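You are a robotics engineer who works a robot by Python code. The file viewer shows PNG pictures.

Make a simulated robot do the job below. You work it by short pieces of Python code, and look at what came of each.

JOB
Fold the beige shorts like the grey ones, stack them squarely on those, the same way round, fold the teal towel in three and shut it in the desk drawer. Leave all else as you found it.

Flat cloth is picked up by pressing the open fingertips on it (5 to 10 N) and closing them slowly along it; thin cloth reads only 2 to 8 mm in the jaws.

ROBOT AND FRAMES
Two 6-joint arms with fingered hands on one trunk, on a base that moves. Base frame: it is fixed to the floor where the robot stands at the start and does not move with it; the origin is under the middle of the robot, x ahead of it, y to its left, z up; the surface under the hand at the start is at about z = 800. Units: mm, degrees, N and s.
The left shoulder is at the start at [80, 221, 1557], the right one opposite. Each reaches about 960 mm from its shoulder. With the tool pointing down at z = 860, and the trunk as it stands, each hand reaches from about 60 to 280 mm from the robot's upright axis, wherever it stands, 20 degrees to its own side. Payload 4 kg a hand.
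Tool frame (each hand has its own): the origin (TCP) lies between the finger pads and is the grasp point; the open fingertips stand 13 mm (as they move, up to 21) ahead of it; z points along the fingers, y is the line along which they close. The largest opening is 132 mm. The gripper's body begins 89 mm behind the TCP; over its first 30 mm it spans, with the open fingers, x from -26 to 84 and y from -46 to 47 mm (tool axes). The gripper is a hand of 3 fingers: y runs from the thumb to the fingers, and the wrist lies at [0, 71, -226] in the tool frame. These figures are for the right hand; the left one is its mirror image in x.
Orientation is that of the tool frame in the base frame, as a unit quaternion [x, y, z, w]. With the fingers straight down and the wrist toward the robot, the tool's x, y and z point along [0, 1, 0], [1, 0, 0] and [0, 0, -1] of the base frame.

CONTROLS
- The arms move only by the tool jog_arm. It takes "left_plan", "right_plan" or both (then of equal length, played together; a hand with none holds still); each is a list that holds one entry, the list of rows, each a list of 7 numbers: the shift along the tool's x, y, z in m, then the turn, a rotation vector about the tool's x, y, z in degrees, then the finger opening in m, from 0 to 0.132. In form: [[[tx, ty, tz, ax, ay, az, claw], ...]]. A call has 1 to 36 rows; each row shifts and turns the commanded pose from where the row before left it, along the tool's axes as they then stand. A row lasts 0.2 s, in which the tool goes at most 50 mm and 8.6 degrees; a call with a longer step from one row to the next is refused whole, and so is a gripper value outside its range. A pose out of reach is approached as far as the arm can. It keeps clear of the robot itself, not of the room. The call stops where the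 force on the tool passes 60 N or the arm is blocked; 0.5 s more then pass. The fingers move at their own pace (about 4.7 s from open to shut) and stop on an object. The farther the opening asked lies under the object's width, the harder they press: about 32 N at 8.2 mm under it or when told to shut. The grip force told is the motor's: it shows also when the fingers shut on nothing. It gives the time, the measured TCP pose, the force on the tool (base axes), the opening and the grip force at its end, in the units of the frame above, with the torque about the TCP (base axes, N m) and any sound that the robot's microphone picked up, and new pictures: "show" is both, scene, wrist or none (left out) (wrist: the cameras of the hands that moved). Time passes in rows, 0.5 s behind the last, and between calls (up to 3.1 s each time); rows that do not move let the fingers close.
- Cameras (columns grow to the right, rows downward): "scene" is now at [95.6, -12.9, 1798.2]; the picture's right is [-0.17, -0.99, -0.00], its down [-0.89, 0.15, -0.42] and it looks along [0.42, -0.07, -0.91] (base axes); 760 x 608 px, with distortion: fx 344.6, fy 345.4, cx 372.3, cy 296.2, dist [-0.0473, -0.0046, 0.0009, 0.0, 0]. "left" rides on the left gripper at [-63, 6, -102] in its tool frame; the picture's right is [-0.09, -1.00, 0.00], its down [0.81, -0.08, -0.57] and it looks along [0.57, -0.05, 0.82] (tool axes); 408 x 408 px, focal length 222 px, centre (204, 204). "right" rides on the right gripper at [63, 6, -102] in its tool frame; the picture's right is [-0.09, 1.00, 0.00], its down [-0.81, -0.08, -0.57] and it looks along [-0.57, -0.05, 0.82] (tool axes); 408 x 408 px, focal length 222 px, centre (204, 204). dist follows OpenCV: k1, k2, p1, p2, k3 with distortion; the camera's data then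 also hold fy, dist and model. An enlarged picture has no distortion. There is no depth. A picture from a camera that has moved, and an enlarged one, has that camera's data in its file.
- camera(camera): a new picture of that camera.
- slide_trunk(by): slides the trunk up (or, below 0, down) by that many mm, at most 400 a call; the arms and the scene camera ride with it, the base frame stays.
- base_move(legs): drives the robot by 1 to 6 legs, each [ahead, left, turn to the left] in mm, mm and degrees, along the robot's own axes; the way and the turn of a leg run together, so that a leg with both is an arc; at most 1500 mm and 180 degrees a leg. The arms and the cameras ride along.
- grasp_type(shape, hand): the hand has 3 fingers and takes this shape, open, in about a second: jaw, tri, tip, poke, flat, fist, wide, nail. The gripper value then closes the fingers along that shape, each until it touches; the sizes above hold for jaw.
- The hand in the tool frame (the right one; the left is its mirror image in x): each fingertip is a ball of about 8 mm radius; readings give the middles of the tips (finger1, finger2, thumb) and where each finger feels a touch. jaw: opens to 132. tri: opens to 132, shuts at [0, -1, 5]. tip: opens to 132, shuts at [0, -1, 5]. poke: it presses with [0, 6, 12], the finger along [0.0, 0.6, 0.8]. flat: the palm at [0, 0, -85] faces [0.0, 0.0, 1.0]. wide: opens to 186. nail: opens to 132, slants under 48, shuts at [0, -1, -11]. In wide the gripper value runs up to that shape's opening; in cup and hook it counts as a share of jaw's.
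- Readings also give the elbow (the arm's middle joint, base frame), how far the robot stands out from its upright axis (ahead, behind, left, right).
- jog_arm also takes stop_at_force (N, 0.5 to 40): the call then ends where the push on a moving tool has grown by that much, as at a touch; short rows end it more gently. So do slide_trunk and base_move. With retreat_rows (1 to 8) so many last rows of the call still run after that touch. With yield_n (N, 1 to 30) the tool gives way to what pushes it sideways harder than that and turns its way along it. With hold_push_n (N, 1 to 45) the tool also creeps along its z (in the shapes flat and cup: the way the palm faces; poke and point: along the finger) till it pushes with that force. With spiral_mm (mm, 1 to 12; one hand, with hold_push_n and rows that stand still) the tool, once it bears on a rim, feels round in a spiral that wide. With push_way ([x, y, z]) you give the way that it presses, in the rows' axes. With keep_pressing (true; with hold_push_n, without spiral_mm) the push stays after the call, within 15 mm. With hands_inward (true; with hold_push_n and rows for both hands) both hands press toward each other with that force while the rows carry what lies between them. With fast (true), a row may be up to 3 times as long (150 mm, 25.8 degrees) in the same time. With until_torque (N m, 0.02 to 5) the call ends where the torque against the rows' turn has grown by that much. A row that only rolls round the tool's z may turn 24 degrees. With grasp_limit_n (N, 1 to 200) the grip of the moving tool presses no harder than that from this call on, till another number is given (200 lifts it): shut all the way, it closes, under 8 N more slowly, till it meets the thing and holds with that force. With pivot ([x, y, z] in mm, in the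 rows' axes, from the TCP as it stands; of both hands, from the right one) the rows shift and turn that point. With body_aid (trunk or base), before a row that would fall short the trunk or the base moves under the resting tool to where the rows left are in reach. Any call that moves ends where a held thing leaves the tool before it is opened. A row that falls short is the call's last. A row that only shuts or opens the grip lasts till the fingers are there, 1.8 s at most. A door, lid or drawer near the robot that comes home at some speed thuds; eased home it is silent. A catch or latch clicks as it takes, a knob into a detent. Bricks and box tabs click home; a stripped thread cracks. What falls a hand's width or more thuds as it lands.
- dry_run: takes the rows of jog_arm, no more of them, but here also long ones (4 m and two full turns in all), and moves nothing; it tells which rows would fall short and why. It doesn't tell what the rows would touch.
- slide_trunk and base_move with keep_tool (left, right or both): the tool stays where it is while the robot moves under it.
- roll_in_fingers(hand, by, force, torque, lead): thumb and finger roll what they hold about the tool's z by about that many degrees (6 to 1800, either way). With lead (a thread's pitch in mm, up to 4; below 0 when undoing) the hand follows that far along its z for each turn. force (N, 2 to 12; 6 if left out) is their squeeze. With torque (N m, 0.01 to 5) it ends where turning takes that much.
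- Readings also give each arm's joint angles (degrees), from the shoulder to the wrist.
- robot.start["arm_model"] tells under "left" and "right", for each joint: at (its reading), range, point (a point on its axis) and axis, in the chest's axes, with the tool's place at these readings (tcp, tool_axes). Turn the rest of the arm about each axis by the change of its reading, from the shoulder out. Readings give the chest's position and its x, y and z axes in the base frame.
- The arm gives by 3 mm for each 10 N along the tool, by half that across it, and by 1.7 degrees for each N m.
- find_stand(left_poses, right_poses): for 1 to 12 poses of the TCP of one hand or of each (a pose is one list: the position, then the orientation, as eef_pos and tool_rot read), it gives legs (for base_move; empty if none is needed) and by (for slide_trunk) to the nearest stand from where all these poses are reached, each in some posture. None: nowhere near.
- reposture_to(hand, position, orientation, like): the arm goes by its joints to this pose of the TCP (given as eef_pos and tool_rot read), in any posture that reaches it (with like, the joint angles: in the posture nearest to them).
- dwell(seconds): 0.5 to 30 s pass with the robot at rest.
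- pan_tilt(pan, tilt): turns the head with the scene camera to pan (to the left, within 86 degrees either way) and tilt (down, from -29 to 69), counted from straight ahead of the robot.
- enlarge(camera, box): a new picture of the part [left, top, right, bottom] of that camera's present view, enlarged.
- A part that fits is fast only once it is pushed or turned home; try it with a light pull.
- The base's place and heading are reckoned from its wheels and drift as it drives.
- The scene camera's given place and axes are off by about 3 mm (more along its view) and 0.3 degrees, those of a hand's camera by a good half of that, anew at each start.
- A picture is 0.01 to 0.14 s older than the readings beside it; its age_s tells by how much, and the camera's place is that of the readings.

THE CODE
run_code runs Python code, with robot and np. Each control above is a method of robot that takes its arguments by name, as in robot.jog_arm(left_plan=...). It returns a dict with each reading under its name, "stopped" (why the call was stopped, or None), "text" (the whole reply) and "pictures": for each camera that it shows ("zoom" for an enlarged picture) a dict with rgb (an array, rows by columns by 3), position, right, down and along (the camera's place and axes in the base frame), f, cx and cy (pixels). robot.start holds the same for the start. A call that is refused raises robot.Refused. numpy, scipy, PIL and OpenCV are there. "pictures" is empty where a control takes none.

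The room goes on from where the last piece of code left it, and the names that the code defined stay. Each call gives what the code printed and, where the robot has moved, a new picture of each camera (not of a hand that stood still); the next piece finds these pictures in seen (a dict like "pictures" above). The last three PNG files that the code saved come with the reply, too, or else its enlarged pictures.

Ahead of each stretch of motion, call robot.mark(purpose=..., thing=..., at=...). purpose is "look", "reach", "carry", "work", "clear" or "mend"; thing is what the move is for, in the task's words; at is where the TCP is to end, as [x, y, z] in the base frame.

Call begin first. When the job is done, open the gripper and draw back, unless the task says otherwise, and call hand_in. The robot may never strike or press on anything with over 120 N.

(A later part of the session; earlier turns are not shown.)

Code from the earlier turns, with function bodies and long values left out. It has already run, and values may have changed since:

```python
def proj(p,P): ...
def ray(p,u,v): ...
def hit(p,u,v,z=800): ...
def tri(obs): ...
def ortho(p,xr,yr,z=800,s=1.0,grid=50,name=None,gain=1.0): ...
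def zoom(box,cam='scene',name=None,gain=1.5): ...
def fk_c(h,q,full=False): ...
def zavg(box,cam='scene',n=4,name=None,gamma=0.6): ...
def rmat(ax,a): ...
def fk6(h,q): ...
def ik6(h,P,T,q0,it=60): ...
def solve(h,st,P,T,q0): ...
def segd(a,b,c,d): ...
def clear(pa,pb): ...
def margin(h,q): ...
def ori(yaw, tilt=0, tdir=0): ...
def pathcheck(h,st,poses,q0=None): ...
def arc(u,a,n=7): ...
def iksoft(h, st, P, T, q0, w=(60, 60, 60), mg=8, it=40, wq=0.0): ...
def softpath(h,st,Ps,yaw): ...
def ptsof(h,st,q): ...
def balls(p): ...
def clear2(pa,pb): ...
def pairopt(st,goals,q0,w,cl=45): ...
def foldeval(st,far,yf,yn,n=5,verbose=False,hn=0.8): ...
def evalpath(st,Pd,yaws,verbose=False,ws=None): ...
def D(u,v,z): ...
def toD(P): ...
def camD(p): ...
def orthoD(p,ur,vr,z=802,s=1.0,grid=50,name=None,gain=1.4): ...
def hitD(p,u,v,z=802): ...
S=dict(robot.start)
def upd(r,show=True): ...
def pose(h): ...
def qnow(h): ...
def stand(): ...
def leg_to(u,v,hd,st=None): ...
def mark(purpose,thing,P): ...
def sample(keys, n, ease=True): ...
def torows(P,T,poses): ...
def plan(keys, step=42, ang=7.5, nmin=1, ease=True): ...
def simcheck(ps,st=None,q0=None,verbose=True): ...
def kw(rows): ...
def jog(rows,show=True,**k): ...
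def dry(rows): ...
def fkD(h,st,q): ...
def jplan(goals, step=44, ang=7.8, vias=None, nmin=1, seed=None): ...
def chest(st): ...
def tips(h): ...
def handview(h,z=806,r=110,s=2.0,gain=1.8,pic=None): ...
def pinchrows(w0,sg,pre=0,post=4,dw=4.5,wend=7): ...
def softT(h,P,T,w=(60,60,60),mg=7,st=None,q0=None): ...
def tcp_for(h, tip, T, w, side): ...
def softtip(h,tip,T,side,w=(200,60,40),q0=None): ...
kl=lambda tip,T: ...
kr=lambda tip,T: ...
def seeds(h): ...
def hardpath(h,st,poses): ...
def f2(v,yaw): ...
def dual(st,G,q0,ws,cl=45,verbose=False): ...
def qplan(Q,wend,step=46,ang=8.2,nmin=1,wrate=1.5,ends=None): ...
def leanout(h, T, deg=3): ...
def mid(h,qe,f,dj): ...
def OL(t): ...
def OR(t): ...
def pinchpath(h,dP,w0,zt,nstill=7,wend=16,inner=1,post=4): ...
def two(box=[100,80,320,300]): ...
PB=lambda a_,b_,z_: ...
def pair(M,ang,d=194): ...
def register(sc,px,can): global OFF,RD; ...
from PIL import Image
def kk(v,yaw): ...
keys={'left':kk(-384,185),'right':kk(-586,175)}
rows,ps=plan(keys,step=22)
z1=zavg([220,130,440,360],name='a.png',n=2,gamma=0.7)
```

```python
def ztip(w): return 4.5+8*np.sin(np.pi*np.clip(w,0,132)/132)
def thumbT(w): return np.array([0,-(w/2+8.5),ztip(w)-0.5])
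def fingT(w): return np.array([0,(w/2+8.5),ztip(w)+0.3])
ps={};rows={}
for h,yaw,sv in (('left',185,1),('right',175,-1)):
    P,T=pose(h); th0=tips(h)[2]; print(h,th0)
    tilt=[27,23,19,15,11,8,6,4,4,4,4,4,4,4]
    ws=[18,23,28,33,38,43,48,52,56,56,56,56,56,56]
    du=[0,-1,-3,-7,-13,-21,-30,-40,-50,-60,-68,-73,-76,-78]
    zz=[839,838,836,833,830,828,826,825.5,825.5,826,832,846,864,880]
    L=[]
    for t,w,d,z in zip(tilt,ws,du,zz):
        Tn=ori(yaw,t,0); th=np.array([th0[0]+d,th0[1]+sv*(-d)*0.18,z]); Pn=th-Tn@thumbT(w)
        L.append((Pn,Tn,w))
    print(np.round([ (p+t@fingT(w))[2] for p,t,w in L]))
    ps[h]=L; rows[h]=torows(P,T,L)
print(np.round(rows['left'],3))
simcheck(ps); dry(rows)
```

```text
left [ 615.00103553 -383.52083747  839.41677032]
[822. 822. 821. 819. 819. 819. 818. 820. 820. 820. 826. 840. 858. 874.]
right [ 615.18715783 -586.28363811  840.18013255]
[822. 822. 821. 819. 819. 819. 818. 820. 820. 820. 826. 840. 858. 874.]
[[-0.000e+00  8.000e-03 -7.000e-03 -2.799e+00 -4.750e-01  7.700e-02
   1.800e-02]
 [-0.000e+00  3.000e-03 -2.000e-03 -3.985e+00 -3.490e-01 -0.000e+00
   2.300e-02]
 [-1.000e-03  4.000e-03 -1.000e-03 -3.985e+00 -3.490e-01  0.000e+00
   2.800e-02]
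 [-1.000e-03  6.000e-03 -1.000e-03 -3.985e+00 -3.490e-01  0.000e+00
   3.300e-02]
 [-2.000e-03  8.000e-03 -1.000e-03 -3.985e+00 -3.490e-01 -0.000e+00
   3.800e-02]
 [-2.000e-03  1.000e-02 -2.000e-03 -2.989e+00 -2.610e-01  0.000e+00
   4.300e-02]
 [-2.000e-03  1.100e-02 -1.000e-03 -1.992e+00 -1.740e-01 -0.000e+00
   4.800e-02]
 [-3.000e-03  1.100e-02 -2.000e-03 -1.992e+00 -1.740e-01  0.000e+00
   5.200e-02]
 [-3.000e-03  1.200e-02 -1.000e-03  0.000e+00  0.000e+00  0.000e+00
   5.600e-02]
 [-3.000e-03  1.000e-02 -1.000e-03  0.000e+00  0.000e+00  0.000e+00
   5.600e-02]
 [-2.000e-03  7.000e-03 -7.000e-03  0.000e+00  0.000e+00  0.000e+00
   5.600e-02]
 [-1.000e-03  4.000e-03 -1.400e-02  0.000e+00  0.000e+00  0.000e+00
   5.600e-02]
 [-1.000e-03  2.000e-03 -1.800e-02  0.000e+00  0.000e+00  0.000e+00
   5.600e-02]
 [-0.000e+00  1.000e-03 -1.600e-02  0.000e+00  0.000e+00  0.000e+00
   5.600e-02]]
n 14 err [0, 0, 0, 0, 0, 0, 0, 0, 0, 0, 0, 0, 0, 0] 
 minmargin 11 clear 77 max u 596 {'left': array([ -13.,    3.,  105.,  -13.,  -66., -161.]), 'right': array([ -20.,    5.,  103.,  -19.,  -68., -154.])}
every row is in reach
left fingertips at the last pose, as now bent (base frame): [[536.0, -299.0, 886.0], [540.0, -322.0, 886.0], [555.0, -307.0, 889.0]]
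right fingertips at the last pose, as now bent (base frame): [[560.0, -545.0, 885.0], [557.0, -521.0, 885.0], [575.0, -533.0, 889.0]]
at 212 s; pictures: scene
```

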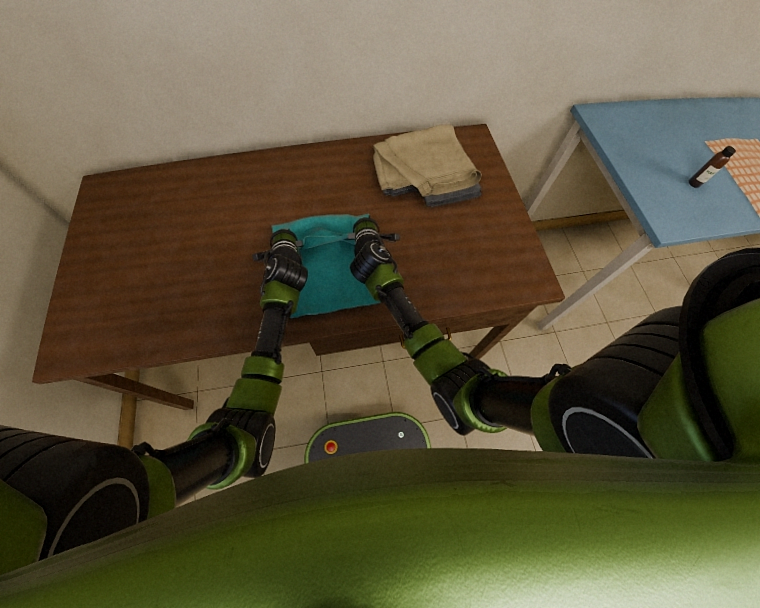

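```python
ps={};rows={}
for h,yaw,sv in (('left',185,1),('right',175,-1)):
    P,T=pose(h); th0=tips(h)[2]; t0=T.T@(th0-P)
    L=[]
    for i,(t,w,d,z) in enumerate(zip(tilt,ws,du,zz)):
        b=min(1,(i+1)/5); tt=b*thumbT(w)+(1-b)*t0
        Tn=ori(yaw,t,0); th=np.array([th0[0]+d,th0[1]+sv*(-d)*0.18,z]); Pn=th-Tn@tt
        L.append((Pn,Tn,w))
    ps[h]=L; rows[h]=torows(P,T,L)
REL=ps
mark('work','teal towel',ps['right'][9][0])
r=jog({h:x[:6] for h,x in rows.items()})
print(tips('left'),tips('right'))
z2=zavg([275,200,395,285],name='a.png',n=2,gamma=0.8)
two([0,0,408,408])
```

```text
t 213.7 stopped None stand [-4.7300e+01 -5.0660e+02  1.0000e-01  1.4152e+03]
  left [ 562.5 -382.   835.1] F [-0.3 -0.3  0.5] w 42.1 g 0.1 q [-13.9, 8.8, 0.0, 87.5, -17.6, -51.0, -155.5]
  right [ 562.8 -587.7  834.5] F [ 0.4 -0.6 -0.3] w 42.4 g 0.1 q [-18.7, 10.4, 0.0, 85.3, -21.8, -51.8, -149.2]
[[ 533.29958933 -372.86887712  826.67162089]
 [ 535.7792067  -396.24891347  825.91969115]
 [ 593.39554033 -379.39520769  835.22402883]] [[ 533.0499065  -597.11285987  825.27894035]
 [ 536.28462112 -572.9853053   824.15745391]
 [ 594.38729048 -590.07874118  835.48415966]]
at 214 s; pictures: scene, right, left, a.png, d.png
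```

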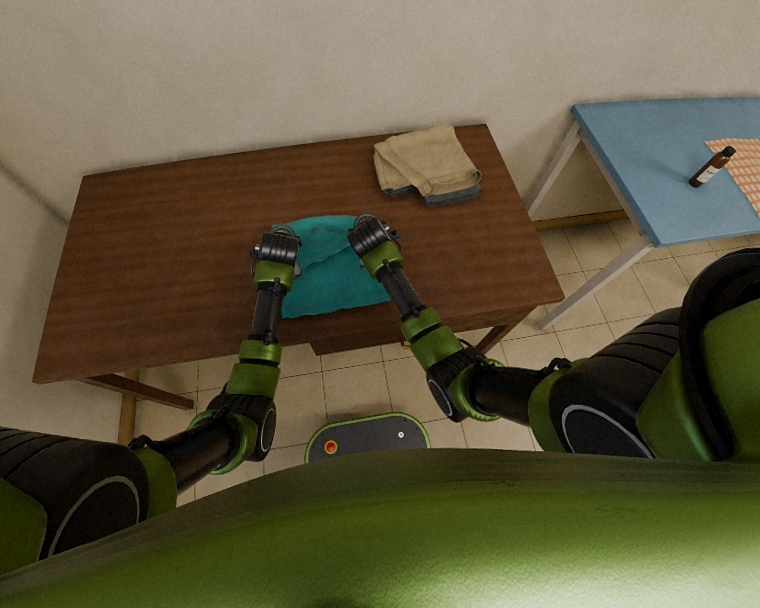

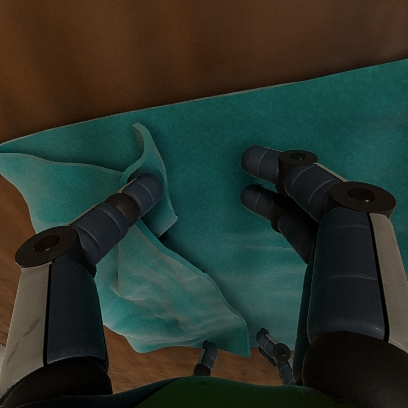

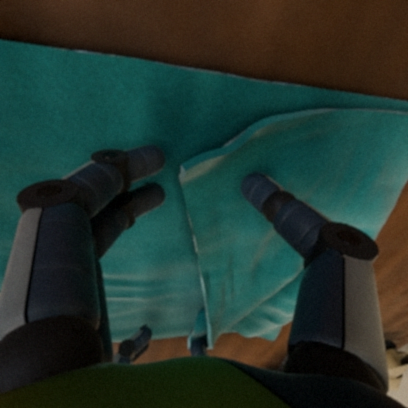

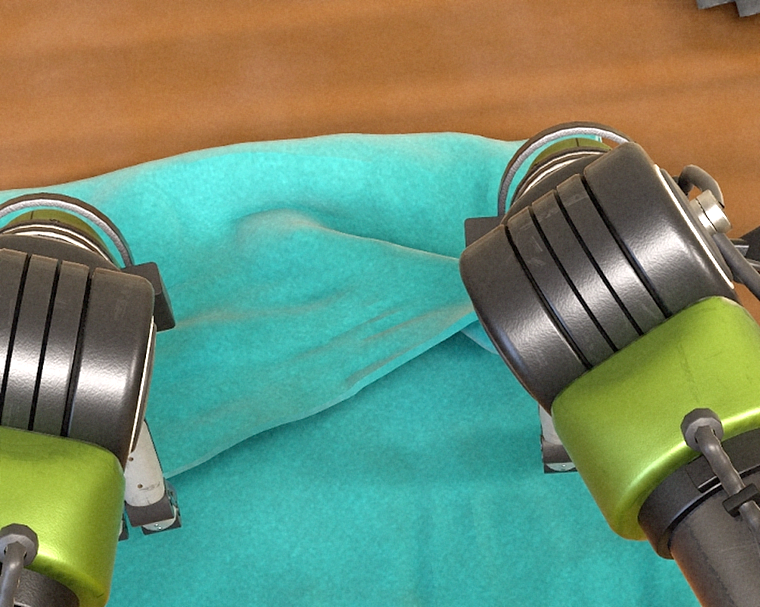

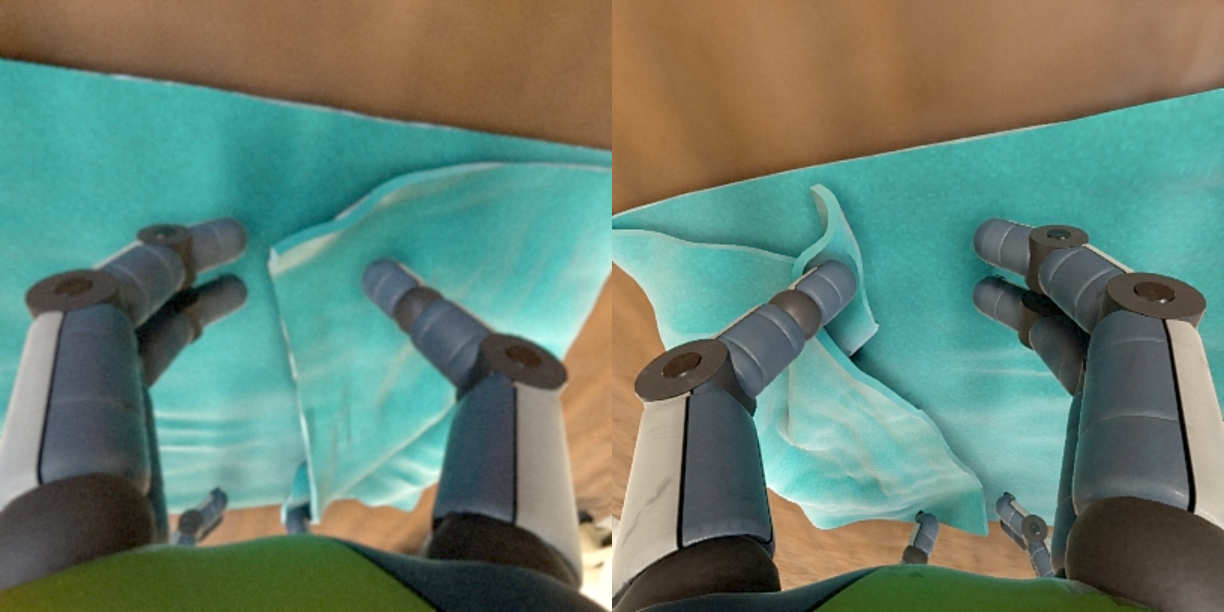

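```python
zr=zavg([70,100,230,280],cam='right',n=4,gamma=0.7)
def sv(p,name,k=2,g=0.75):
    im=p['rgb'].astype(float); im=np.clip(255*(im/np.percentile(im,99.7))**g,0,255).astype(np.uint8)
    Image.fromarray(im).resize((im.shape[1]*k,im.shape[0]*k),Image.BICUBIC).save(name)
sv(zr,'a.png')
zl=zavg([150,270,260,380],cam='left',n=5); sv(zl,'b.png')
pr=robot.camera(camera='right')['pictures']['right']
im=orthoD(pr,(500,750),(-680,-430),z=810,s=4,grid=25,name='c.png',gain=2.0)
```

```text
at 214 s; pictures: a.png, b.png, c.png
```

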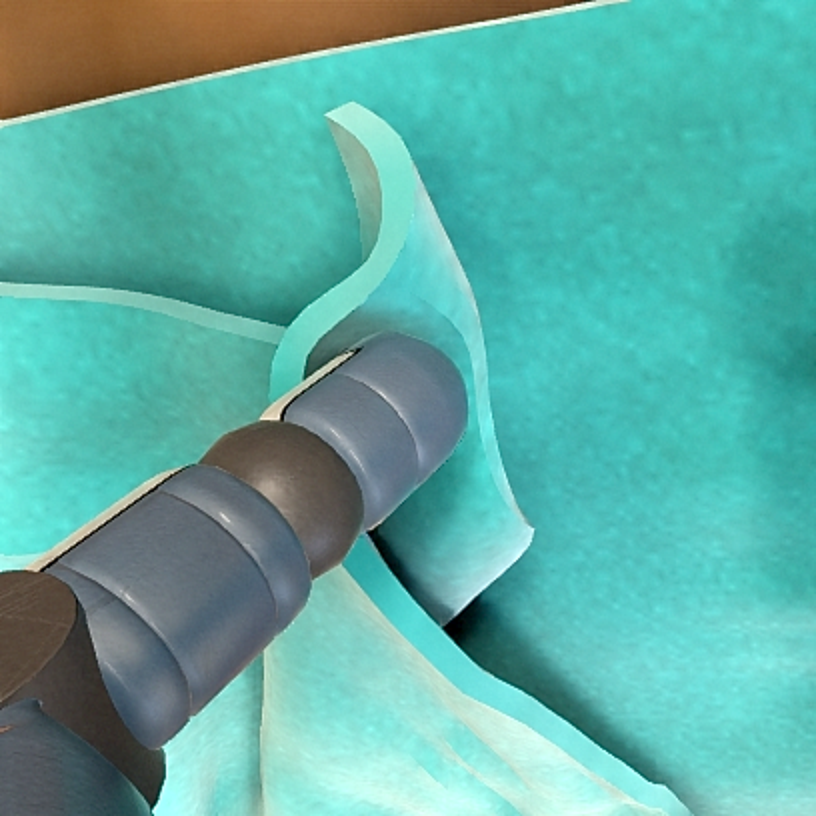

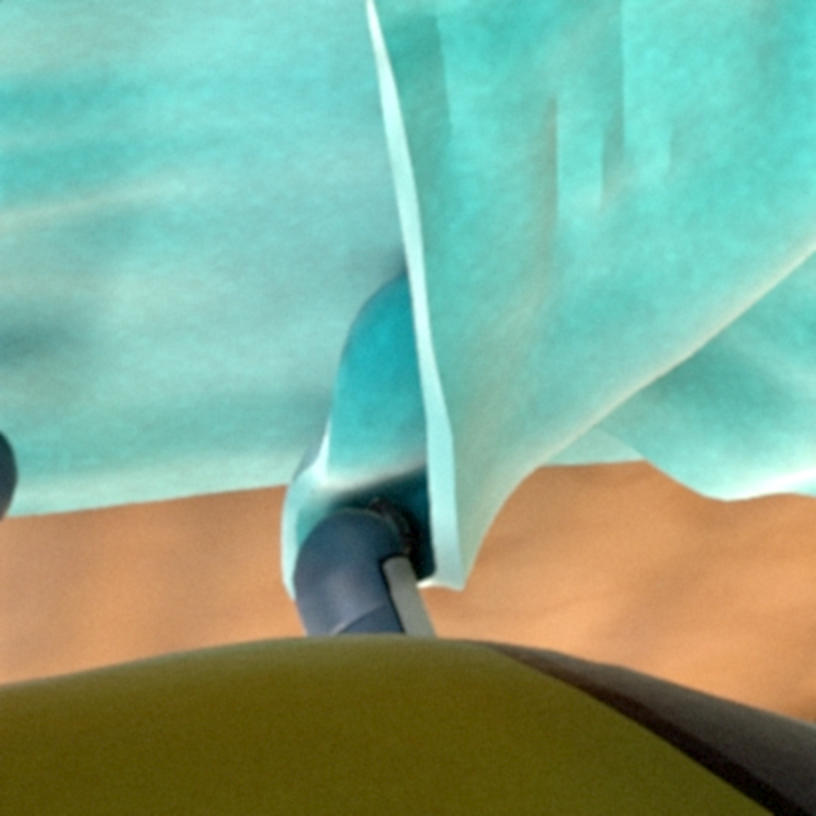

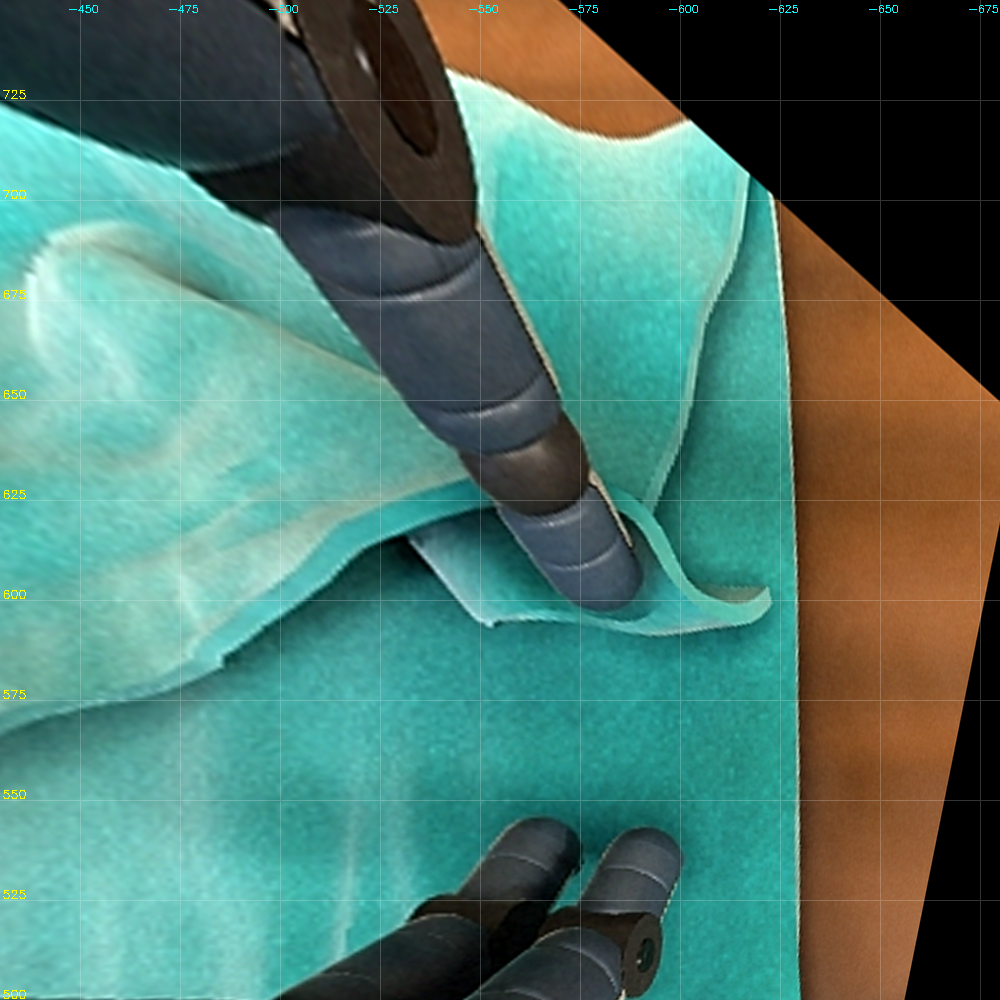

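```python
keys={}
for h,yaw in (('left',185),('right',175)):
    P,T=pose(h); keys[h]=[(P+[0,0,42],ori(yaw,5,0),56)]
rows,ps=plan(keys,step=13)
mark('clear','teal towel',keys['right'][0][0])
r=jog(rows)
z2=zavg([275,200,395,285],name='a.png',n=2,gamma=0.8)
zr=zavg([40,100,260,340],cam='right',n=3); sv(zr,'b.png')
pr=robot.camera(camera='right')['pictures']['right']
im=orthoD(pr,(500,750),(-680,-430),z=810,s=4,grid=25,name='c.png',gain=2.0)
```

```text
t 215.1 stopped None stand [-4.7300e+01 -5.0660e+02  1.0000e-01  1.4151e+03]
  left [ 562.4 -381.6  876.5] F [ 0.4 -0.1  1.1] w 54.8 g 0.1 q [-13.5, 10.7, 0.0, 92.7, -14.7, -60.3, -159.1]
  right [ 562.6 -587.8  876.1] F [ 0.4 -0.1  0. ] w 55.9 g 0.0 q [-18.3, 12.3, 0.0, 90.4, -18.6, -61.1, -153.7]
at 215 s; pictures: scene, right, left, a.png, b.png, c.png
```

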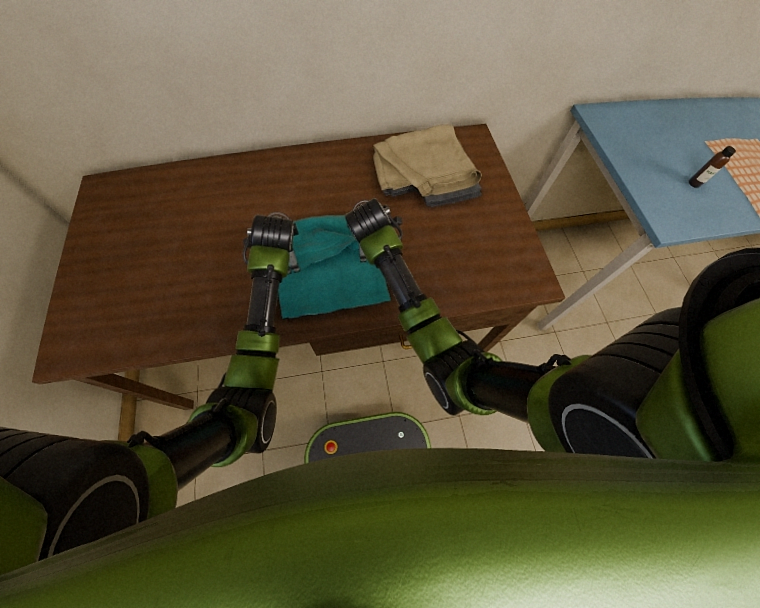

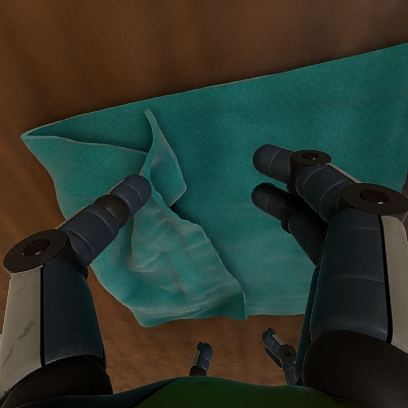

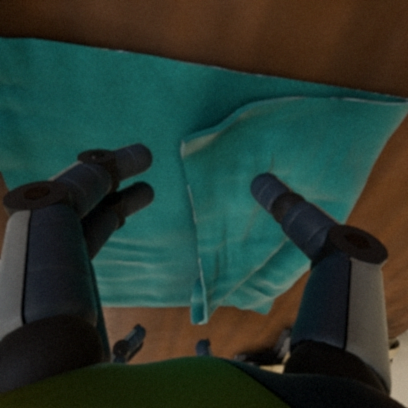

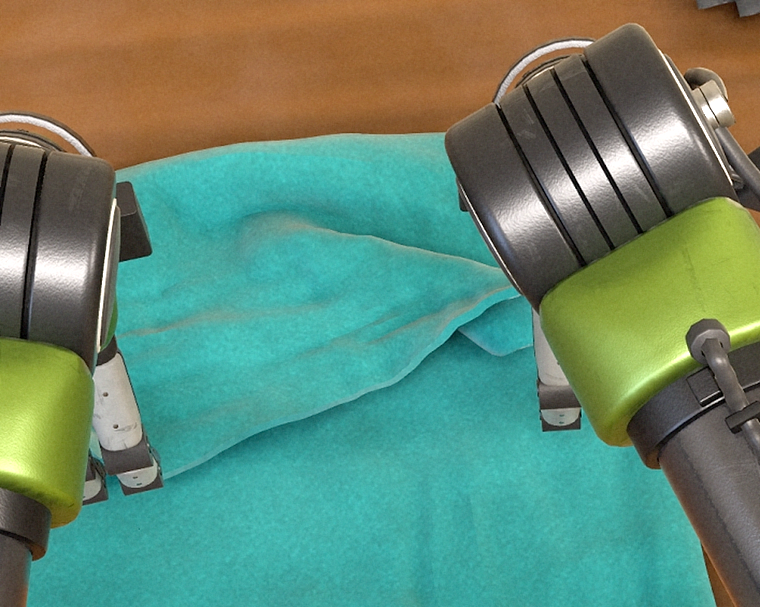

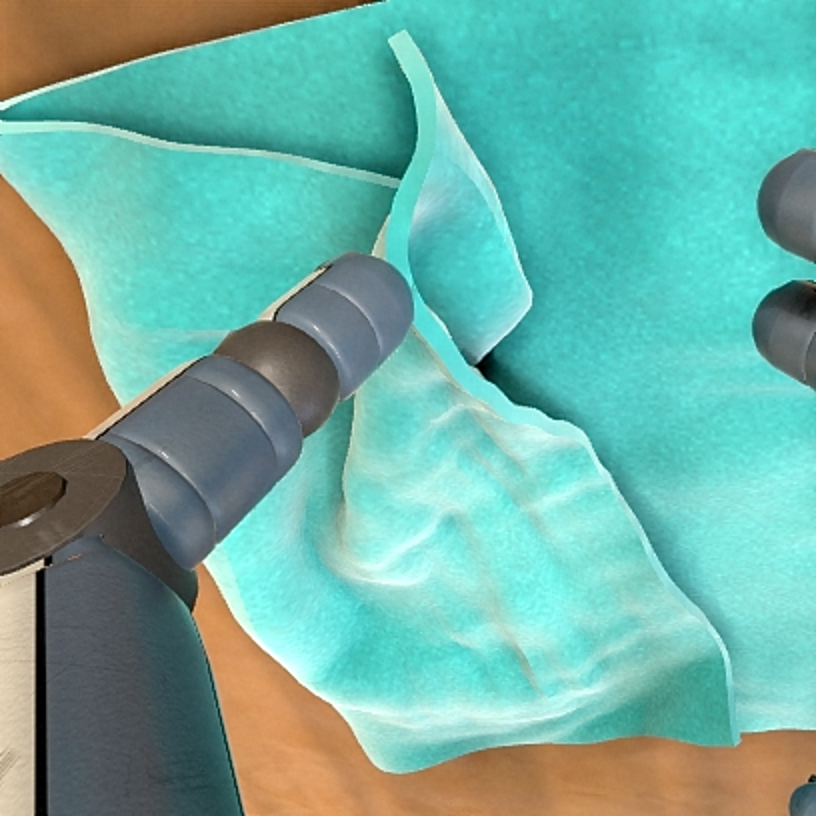

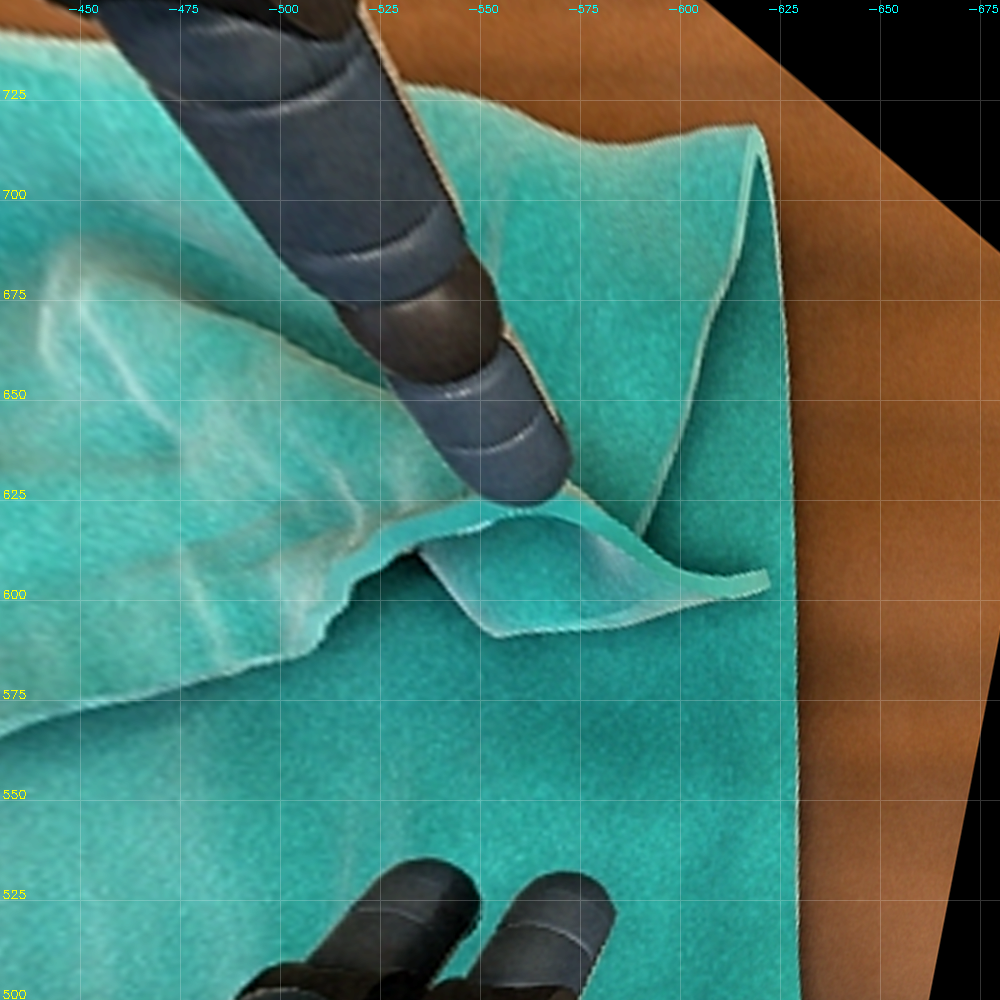

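```python
zl=zavg([150,250,290,390],cam='left',n=5); sv(zl,'a.png')
zl2=zavg([140,60,408,328],cam='left',n=5); sv(zl2,'b.png')
zr2=zavg([130,200,290,360],cam='right',n=5); sv(zr2,'c.png')
```

```text
at 215 s; pictures: a.png, b.png, c.png
```

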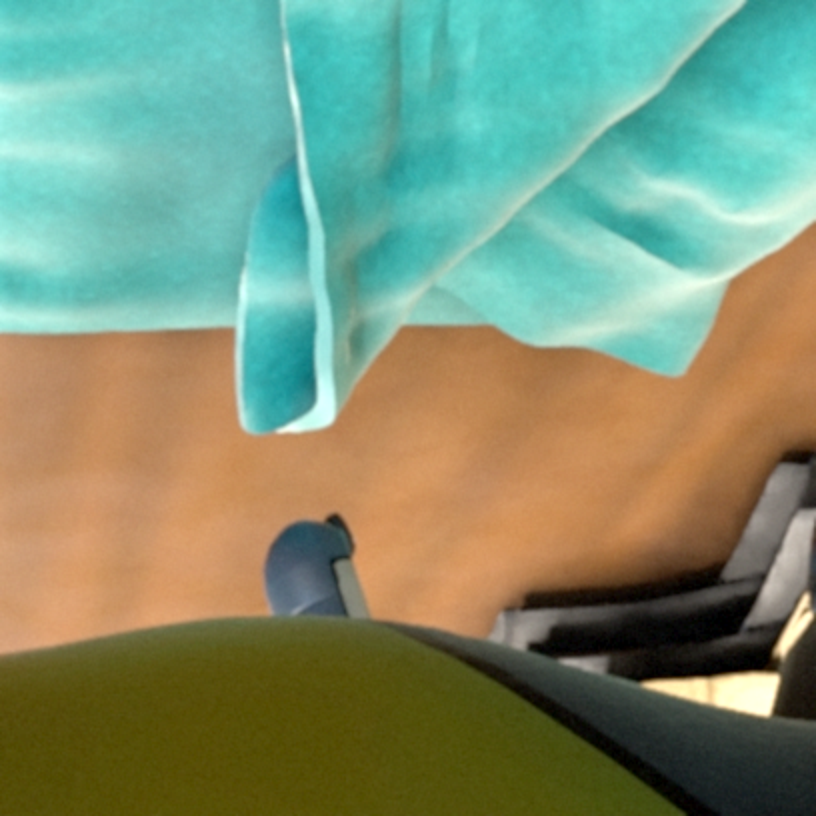

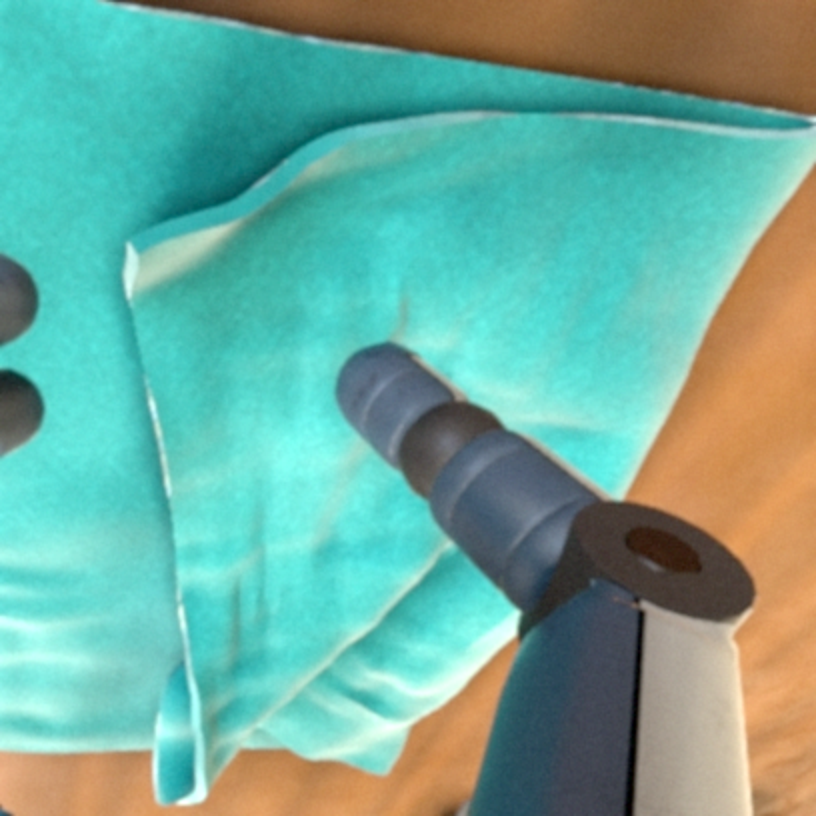

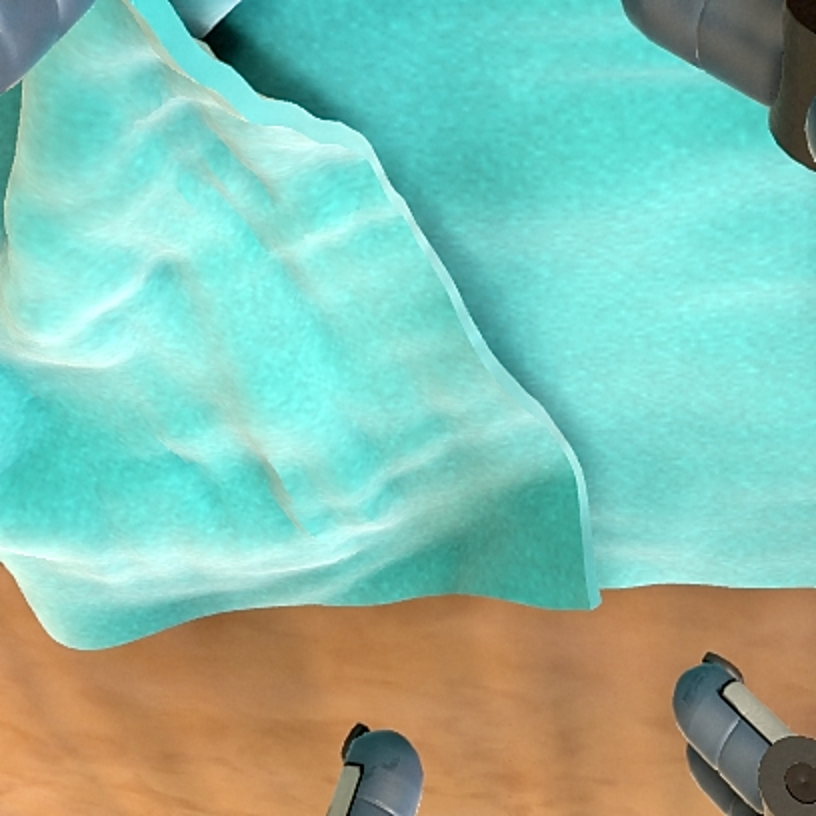

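```python
def T3(obs):
    X,res=tri(obs); return np.round(toD(X)),res
print('left corner',T3([(zl2,130/2,245/2),(zr2,597/2,603/2)]))
print('right tip',T3([(zl,265/2,432/2),(zr,400/2,35/2)]))
print('fold pt',T3([(zl,242/2,265/2),(zr,530/2,300/2)]), T3([(z2,495,354),(zr,530/2,300/2)]))
print('ridge',T3([(zl,325/2,400/2),(zr,400/2,230/2)]))
print('crease R',T3([(zl,680/2,375/2),(seen['right'],22,136)]))
print('crease L',T3([(zl2,815/2,122/2),(zr2,85/2,648/2)]))
```

```text
left corner (array([ 550., -371.,  833.]), [array([3.3, 0.6]), array([ 3. , -0.2])])
right tip (array([ 598., -624.,  828.]), [array([-0.7, -0.3]), array([-1. ,  0.3])])
fold pt (array([ 585., -562.,  826.]), [array([3.9, 1.1]), array([ 3.4, -0.8])]) (array([ 593., -551.,  809.]), [array([1.5, 2. ]), array([-1.5,  1.5])])
ridge (array([ 606., -590.,  839.]), [array([1.3, 0.5]), array([ 1.4, -0.4])])
crease R (array([ 707., -621.,  817.]), [array([2.5, 2. ]), array([ 2. , -0.6])])
crease L (array([ 705., -323.,  820.]), [array([3.2, 0.8]), array([ 1.8, -1.6])])
at 215 s; pictures: none, as the robot has not moved
```

```python
print(S['left_fingertips'],S['left_width'],S['right_fingertips'],S['right_width'])
for px in [(370,150),(490,360),(545,410),(580,470)]: print(hitD(zr2,px[0]/2,px[1]/2,812))
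for z in (820,826,832): print(z,[hitD(zl2,px[0]/2,px[1]/2,z).tolist() for px in [(130,245),(130,300),(240,205),(340,135),(480,118)]])
keys={'left':[((566,-370,866),ori(272,3,0),36)],'right':[((606,-600,868),ori(175,3,0),36)]}
rows,ps=plan(keys,step=30,ang=8.2)
q=simcheck(ps); dry(rows)
# later poses
st=stand()
for P in [(566,-370,826),(720,-345,985),(750,-340,960),(600,-345,835)]:
    for t in (3,12,20):
        qq,e,_=solve('left',st,np.array(P,float),ori(272,t,0),q['left']); print(P,t,np.round(qq),round(e,1))
for P in [(606,-600,830),(720,-605,985),(750,-605,960),(600,-605,835)]:
    for t in (3,12):
        qq,e,_=solve('right',st,np.array(P,float),ori(175,t,0),q['right']); print(P,t,np.round(qq),round(e,1))
```

```text
[[-12.3, 36.6, 5.7], [11.6, 35.8, 5.3], [0.2, -36.5, 3.4]] 54.8 [[11.6, 36.1, 4.9], [-11.0, 36.8, 6.2], [0.9, -37.3, 4.8]] 55.9
[ 585.3 -504.1  812. ]
[ 569.7 -438.2  812. ]
[ 559.1 -419.1  812. ]
[ 552.8 -394.6  812. ]
820 [[549.4, -375.9, 820.0], [551.2, -389.8, 820.0], [573.4, -362.7, 820.0], [592.1, -344.2, 820.0], [622.4, -335.6, 820.0]]
826 [[549.1, -373.8, 826.0], [550.8, -387.1, 826.0], [572.1, -361.0, 826.0], [590.1, -343.3, 826.0], [619.3, -335.0, 826.0]]
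832 [[548.7, -371.6, 832.0], [550.4, -384.4, 832.0], [570.9, -359.4, 832.0], [588.1, -342.4, 832.0], [616.1, -334.4, 832.0]]
n 14 err [0, 0, 0, 0, 0, 0, 0, 0, 0, 0, 0, 0, 0, 0] 
 minmargin 11 clear 41 max u 606 {'left': array([ -16.,   27.,   69.,  -40., -104.,  -78.]), 'right': array([ -16.,   20.,   78.,  -16.,  -59., -156.])}
every row is in reach
left fingertips at the last pose, as now bent (base frame): [[605.0, -338.0, 860.0], [629.0, -335.0, 861.0], [608.0, -265.0, 861.0]]
right fingertips at the last pose, as now bent (base frame): [[638.0, -538.0, 861.0], [638.0, -514.0, 860.0], [711.0, -525.0, 865.0]]
(566, -370, 826) 3 [-16.  27.  62. -39. -98. -74.] 0.0
(566, -370, 826) 12 [-17.  21.  71. -41. -94. -69.] 0.1
(566, -370, 826) 20 [-18.  16.  76. -43. -90. -64.] 0.0
(720, -345, 985) 3 [-10.  64.  21. -39. -92. -75.] 0.1
(720, -345, 985) 12 [-11.  50.  47. -41. -95. -77.] 0.1
(720, -345, 985) 20 [-12.  43.  59. -43. -93. -75.] 0.0
(750, -340, 960) 3 [-10.  60.  27. -38. -92. -77.] 33.9
(750, -340, 960) 12 [-10.  65.  12. -42. -79. -65.] 0.8
(750, -340, 960) 20 [-11.  50.  42. -43. -85. -69.] 0.2
(600, -345, 835) 3 [-13.  32.  55. -39. -95. -75.] 0.2
(600, -345, 835) 12 [-13.  25.  65. -41. -91. -71.] 0.1
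(600, -345, 835) 20 [-14.  20.  72. -43. -87. -66.] 0.0
(606, -600, 830) 3 [ -16.   21.   72.  -17.  -53. -153.] 0.0
(606, -600, 830) 12 [ -17.   15.   77.  -24.  -45. -148.] 0.2
(720, -605, 985) 3 [ -12.   42.   62.  -13.  -63. -161.] 0.0
(720, -605, 985) 12 [ -13.   35.   71.  -16.  -57. -159.] 0.0
(750, -605, 960) 3 [ -12.   48.   47.  -14.  -54. -159.] 0.1
(750, -605, 960) 12 [ -12.   40.   58.  -17.  -49. -157.] 0.0
(600, -605, 835) 3 [ -15.   19.   75.  -17.  -54. -154.] 0.0
(600, -605, 835) 12 [ -16.   14.   80.  -23.  -46. -149.] 0.2
at 215 s; pictures: scene
```

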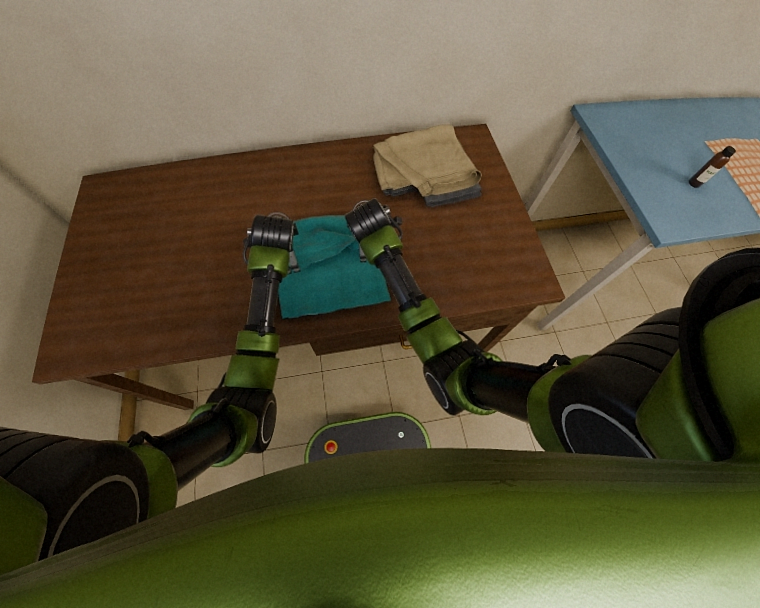

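```python
keys={'left':[((566,-372,862),ori(282,12,310),36)],'right':[((604,-600,866),ori(175,4,0),36)]}
rows,ps=plan(keys,step=30,ang=8.3)
q=simcheck(ps); dry(rows)
mark('mend','teal towel',(604,-600,866))
r=jog(rows)
print(np.round(tips('left')),np.round(tips('right')))
zl=zavg([110,70,310,270],cam='left',n=5); sv(zl,'a.png')
zr=zavg([100,70,300,270],cam='right',n=3); sv(zr,'b.png')
```

```text
n 16 err [0, 0, 0, 0, 0, 0, 0, 0, 0, 0, 0, 0, 0, 0, 0, 0] 
 minmargin 10 clear 65 max u 604 {'left': array([ -12.,   24.,   74.,  -30., -105.,  -70.]), 'right': array([ -16.,   19.,   79.,  -17.,  -58., -155.])}
every row is in reach
left fingertips at the last pose, as now bent (base frame): [[612.0, -341.0, 862.0], [635.0, -334.0, 865.0], [603.0, -269.0, 851.0]]
right fingertips at the last pose, as now bent (base frame): [[636.0, -538.0, 858.0], [636.0, -514.0, 857.0], [709.0, -525.0, 864.0]]
t 218.7 stopped None stand [-4.7300e+01 -5.0660e+02  1.0000e-01  1.4152e+03]
  left [ 566.  -372.7  861.7] F [0.1 0.3 1.5] w 36.9 g 0.1 q [-13.2, 23.4, 0.0, 74.7, -29.7, -104.8, -69.0]
  right [ 604.2 -600.   865.1] F [-0.3 -0.2 -0.2] w 37.0 g 0.0 q [-15.2, 18.9, 0.0, 79.9, -16.0, -58.0, -156.1]
[[ 560. -400.  860.]
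 [ 583. -396.  863.]
 [ 562. -347.  853.]] [[ 578. -610.  859.]
 [ 579. -586.  859.]
 [ 631. -602.  863.]]
at 219 s; pictures: scene, right, left, a.png, b.png
```

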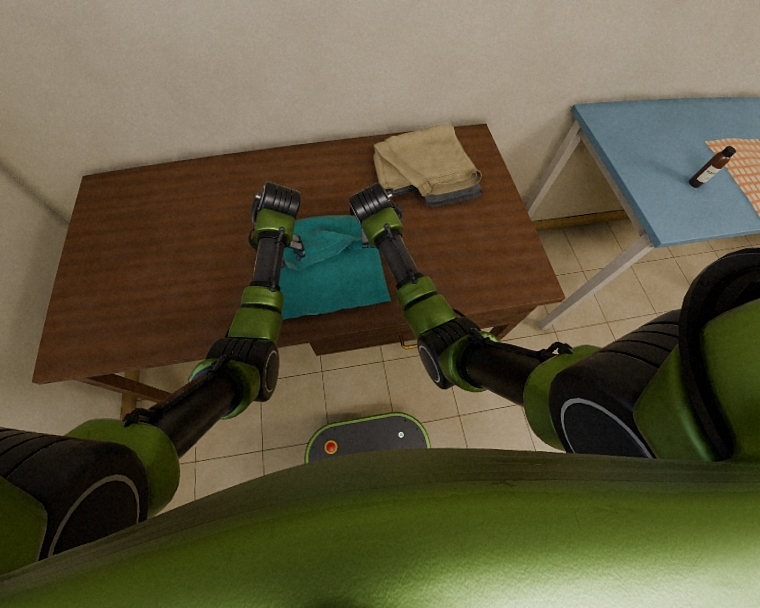

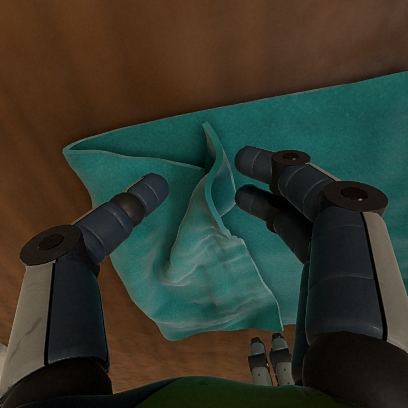

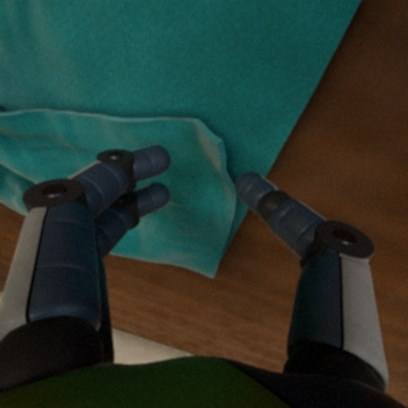

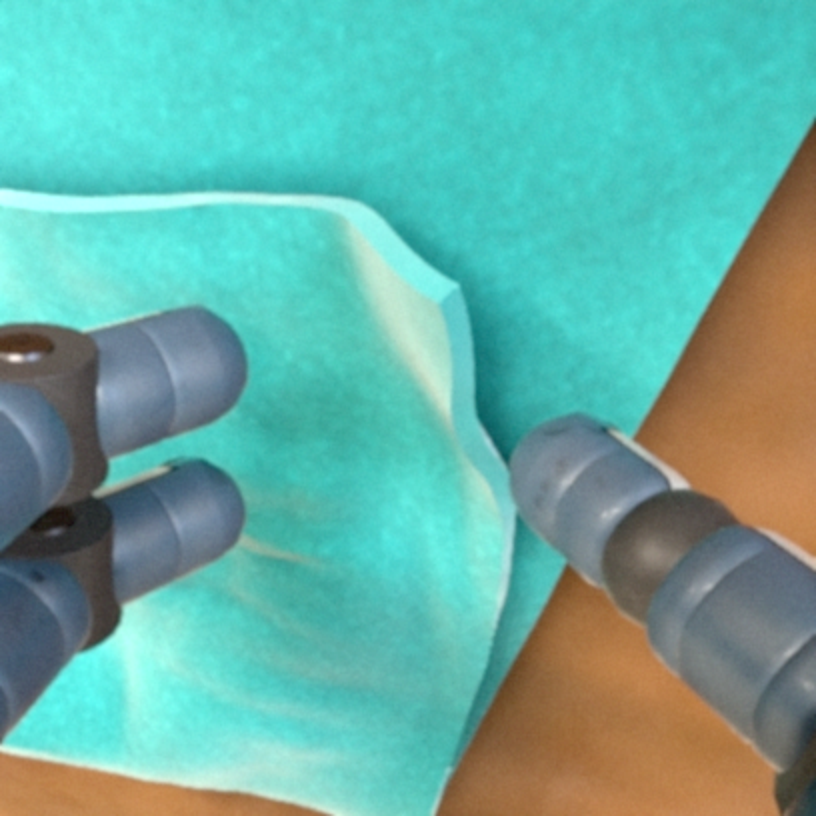

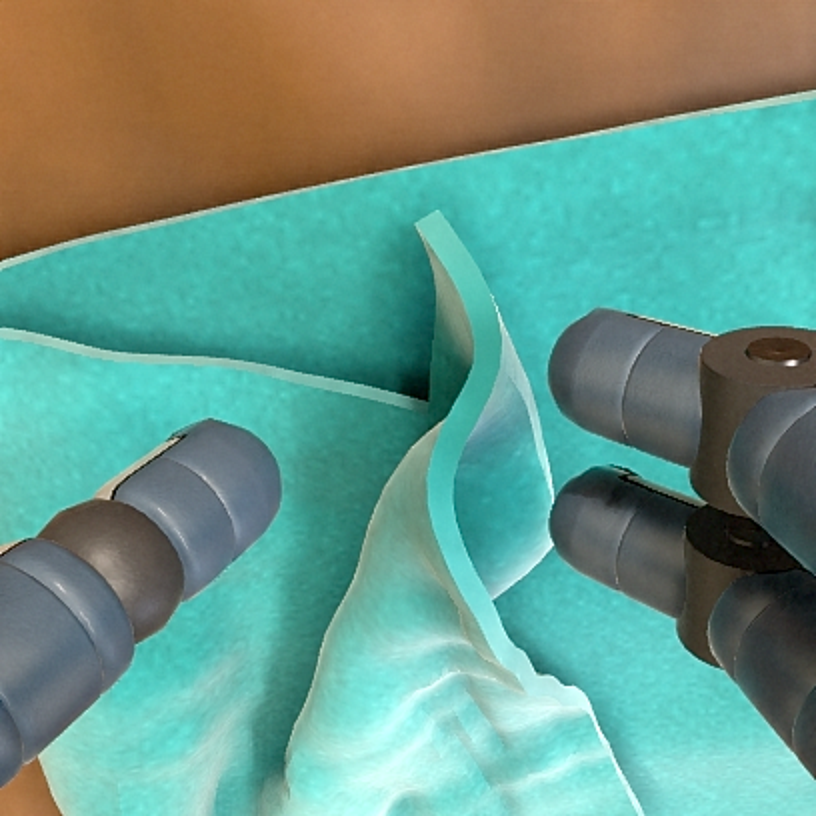

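```python
print('left corner',T3([(zl2,130/2,245/2),(zl,455/2,288/2)]))
print('left kink short',T3([(zl2,130/2,300/2),(zl,358/2,203/2)]))
print('left kink long',T3([(zl2,240/2,205/2),(zl,470/2,420/2)]))
print('left kink long2',T3([(zl2,335/2,137/2),(zl,513/2,500/2)]))
print('right tip',T3([(pr,148.3,110.5),(zr,428/2,216/2)]))
print('fold pt',T3([(pr,186,188.5),(zr,552/2,530/2)]))
for px in [(470,300),(487,345),(460,410),(440,480)]:
    print([hitD(zr,px[0]/2,px[1]/2,z).tolist() for z in (830,840)])
Image.fromarray(np.hstack([handview('left',z=822,r=70,s=4),handview('right',z=835,r=70,s=4)])).save('c.png')
```

```text
left corner (array([ 549., -373.,  829.]), [array([0.2, 0.2]), array([ 0.4, -0.2])])
left kink short (array([ 551., -393.,  810.]), [array([-1.5, -2.2]), array([-3.6,  2.1])])
left kink long (array([ 573., -362.,  823.]), [array([0.4, 0.6]), array([ 0.8, -0.4])])
left kink long2 (array([ 595., -347.,  810.]), [array([0.4, 0.7]), array([ 0.8, -0.4])])
right tip (array([ 603., -622.,  814.]), [array([ 0., -0.]), array([0. , 0.1])])
fold pt (array([ 589., -557.,  817.]), [array([ 0.2, -1.2]), array([-0.5,  2.5])])
[[596.9, -612.7, 830.0], [596.2, -616.4, 840.0]]
[[595.4, -605.0, 830.0], [594.7, -609.2, 840.0]]
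[[601.4, -594.2, 830.0], [600.3, -599.3, 840.0]]
[[607.0, -581.2, 830.0], [605.6, -587.2, 840.0]]
at 219 s; pictures: c.png
```

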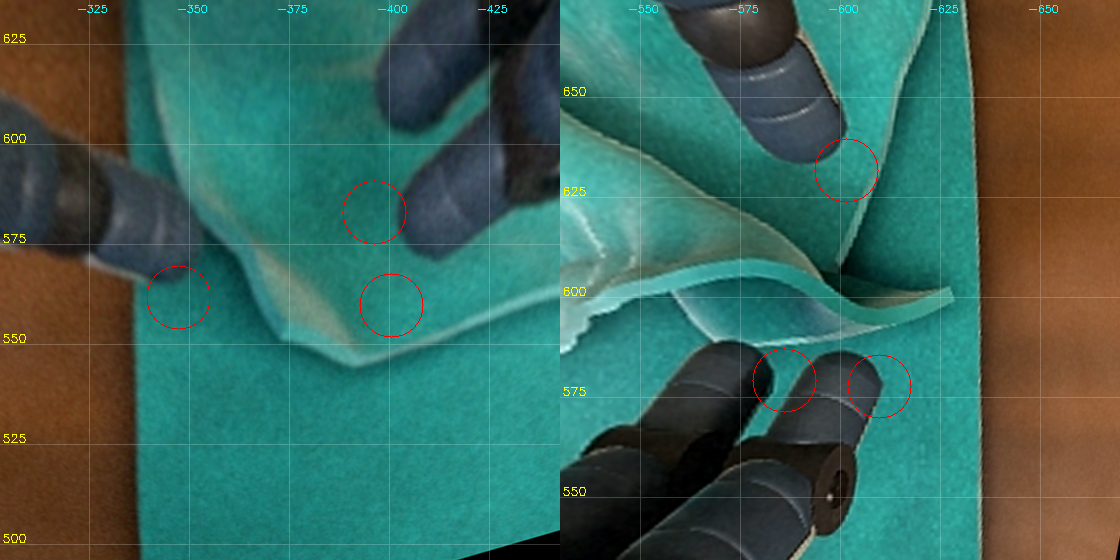

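```python
TL=ori(296,11,312); TR=ori(175,4,0)
keys={'left':[((561,-378,825),TL,34)],'right':[((601,-602,829),TR,34)]}
rows,ps=plan(keys,step=12,ang=5)
for i in range(9):
    f=min(1,(i+1)/6); w=max(0,34-5*(i+1))
    if w<14: w=0
    ps['left'].append((np.array([561+1.5*f,-378-3*f,825-4*f]),TL,w)); ps['right'].append((np.array([601-2*f,-602,829-3*f]),TR,w))
rows={h:torows(*pose(h),ps[h]) for h in ps}
simcheck(ps); dry(rows)
mark('mend','teal towel',(599,-602,826))
r=jog(rows)
print(np.round(tips('left')),np.round(tips('right')))
two([100,70,310,280])
```

```text
n 13 err [0, 0, 0, 0, 0, 0, 0, 0, 0, 0, 0, 0, 0] 
 minmargin 9 clear 81 max u 603 {'left': array([ -13.,   27.,   63.,  -25., -106.,  -54.]), 'right': array([ -16.,   19.,   74.,  -18.,  -52., -153.])}
every row is in reach
left fingertips at the last pose, as now bent (base frame): [[614.0, -340.0, 820.0], [635.0, -328.0, 821.0], [597.0, -289.0, 812.0]]
right fingertips at the last pose, as now bent (base frame): [[641.0, -540.0, 819.0], [641.0, -516.0, 819.0], [694.0, -527.0, 824.0]]
t 224.1 stopped None stand [-4.7300e+01 -5.0660e+02  1.0000e-01  1.4152e+03]
  left [ 562.3 -380.7  820.8] F [-0.2  0.4  1.2] w 12.3 g 32.6 q [-13.5, 26.5, 0.0, 63.2, -24.8, -105.9, -53.0]
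  right [ 599.5 -601.4  826.5] F [ 0.3 -0.4  0.6] w 0.0 g 31.7 q [-15.3, 17.9, 0.0, 74.8, -17.6, -51.7, -153.8]
[[ 555. -392.  819.]
 [ 578. -385.  821.]
 [ 560. -374.  820.]] [[ 595. -614.  820.]
 [ 596. -589.  820.]
 [ 606. -602.  823.]]
at 224 s; pictures: scene, right, left, d.png
```

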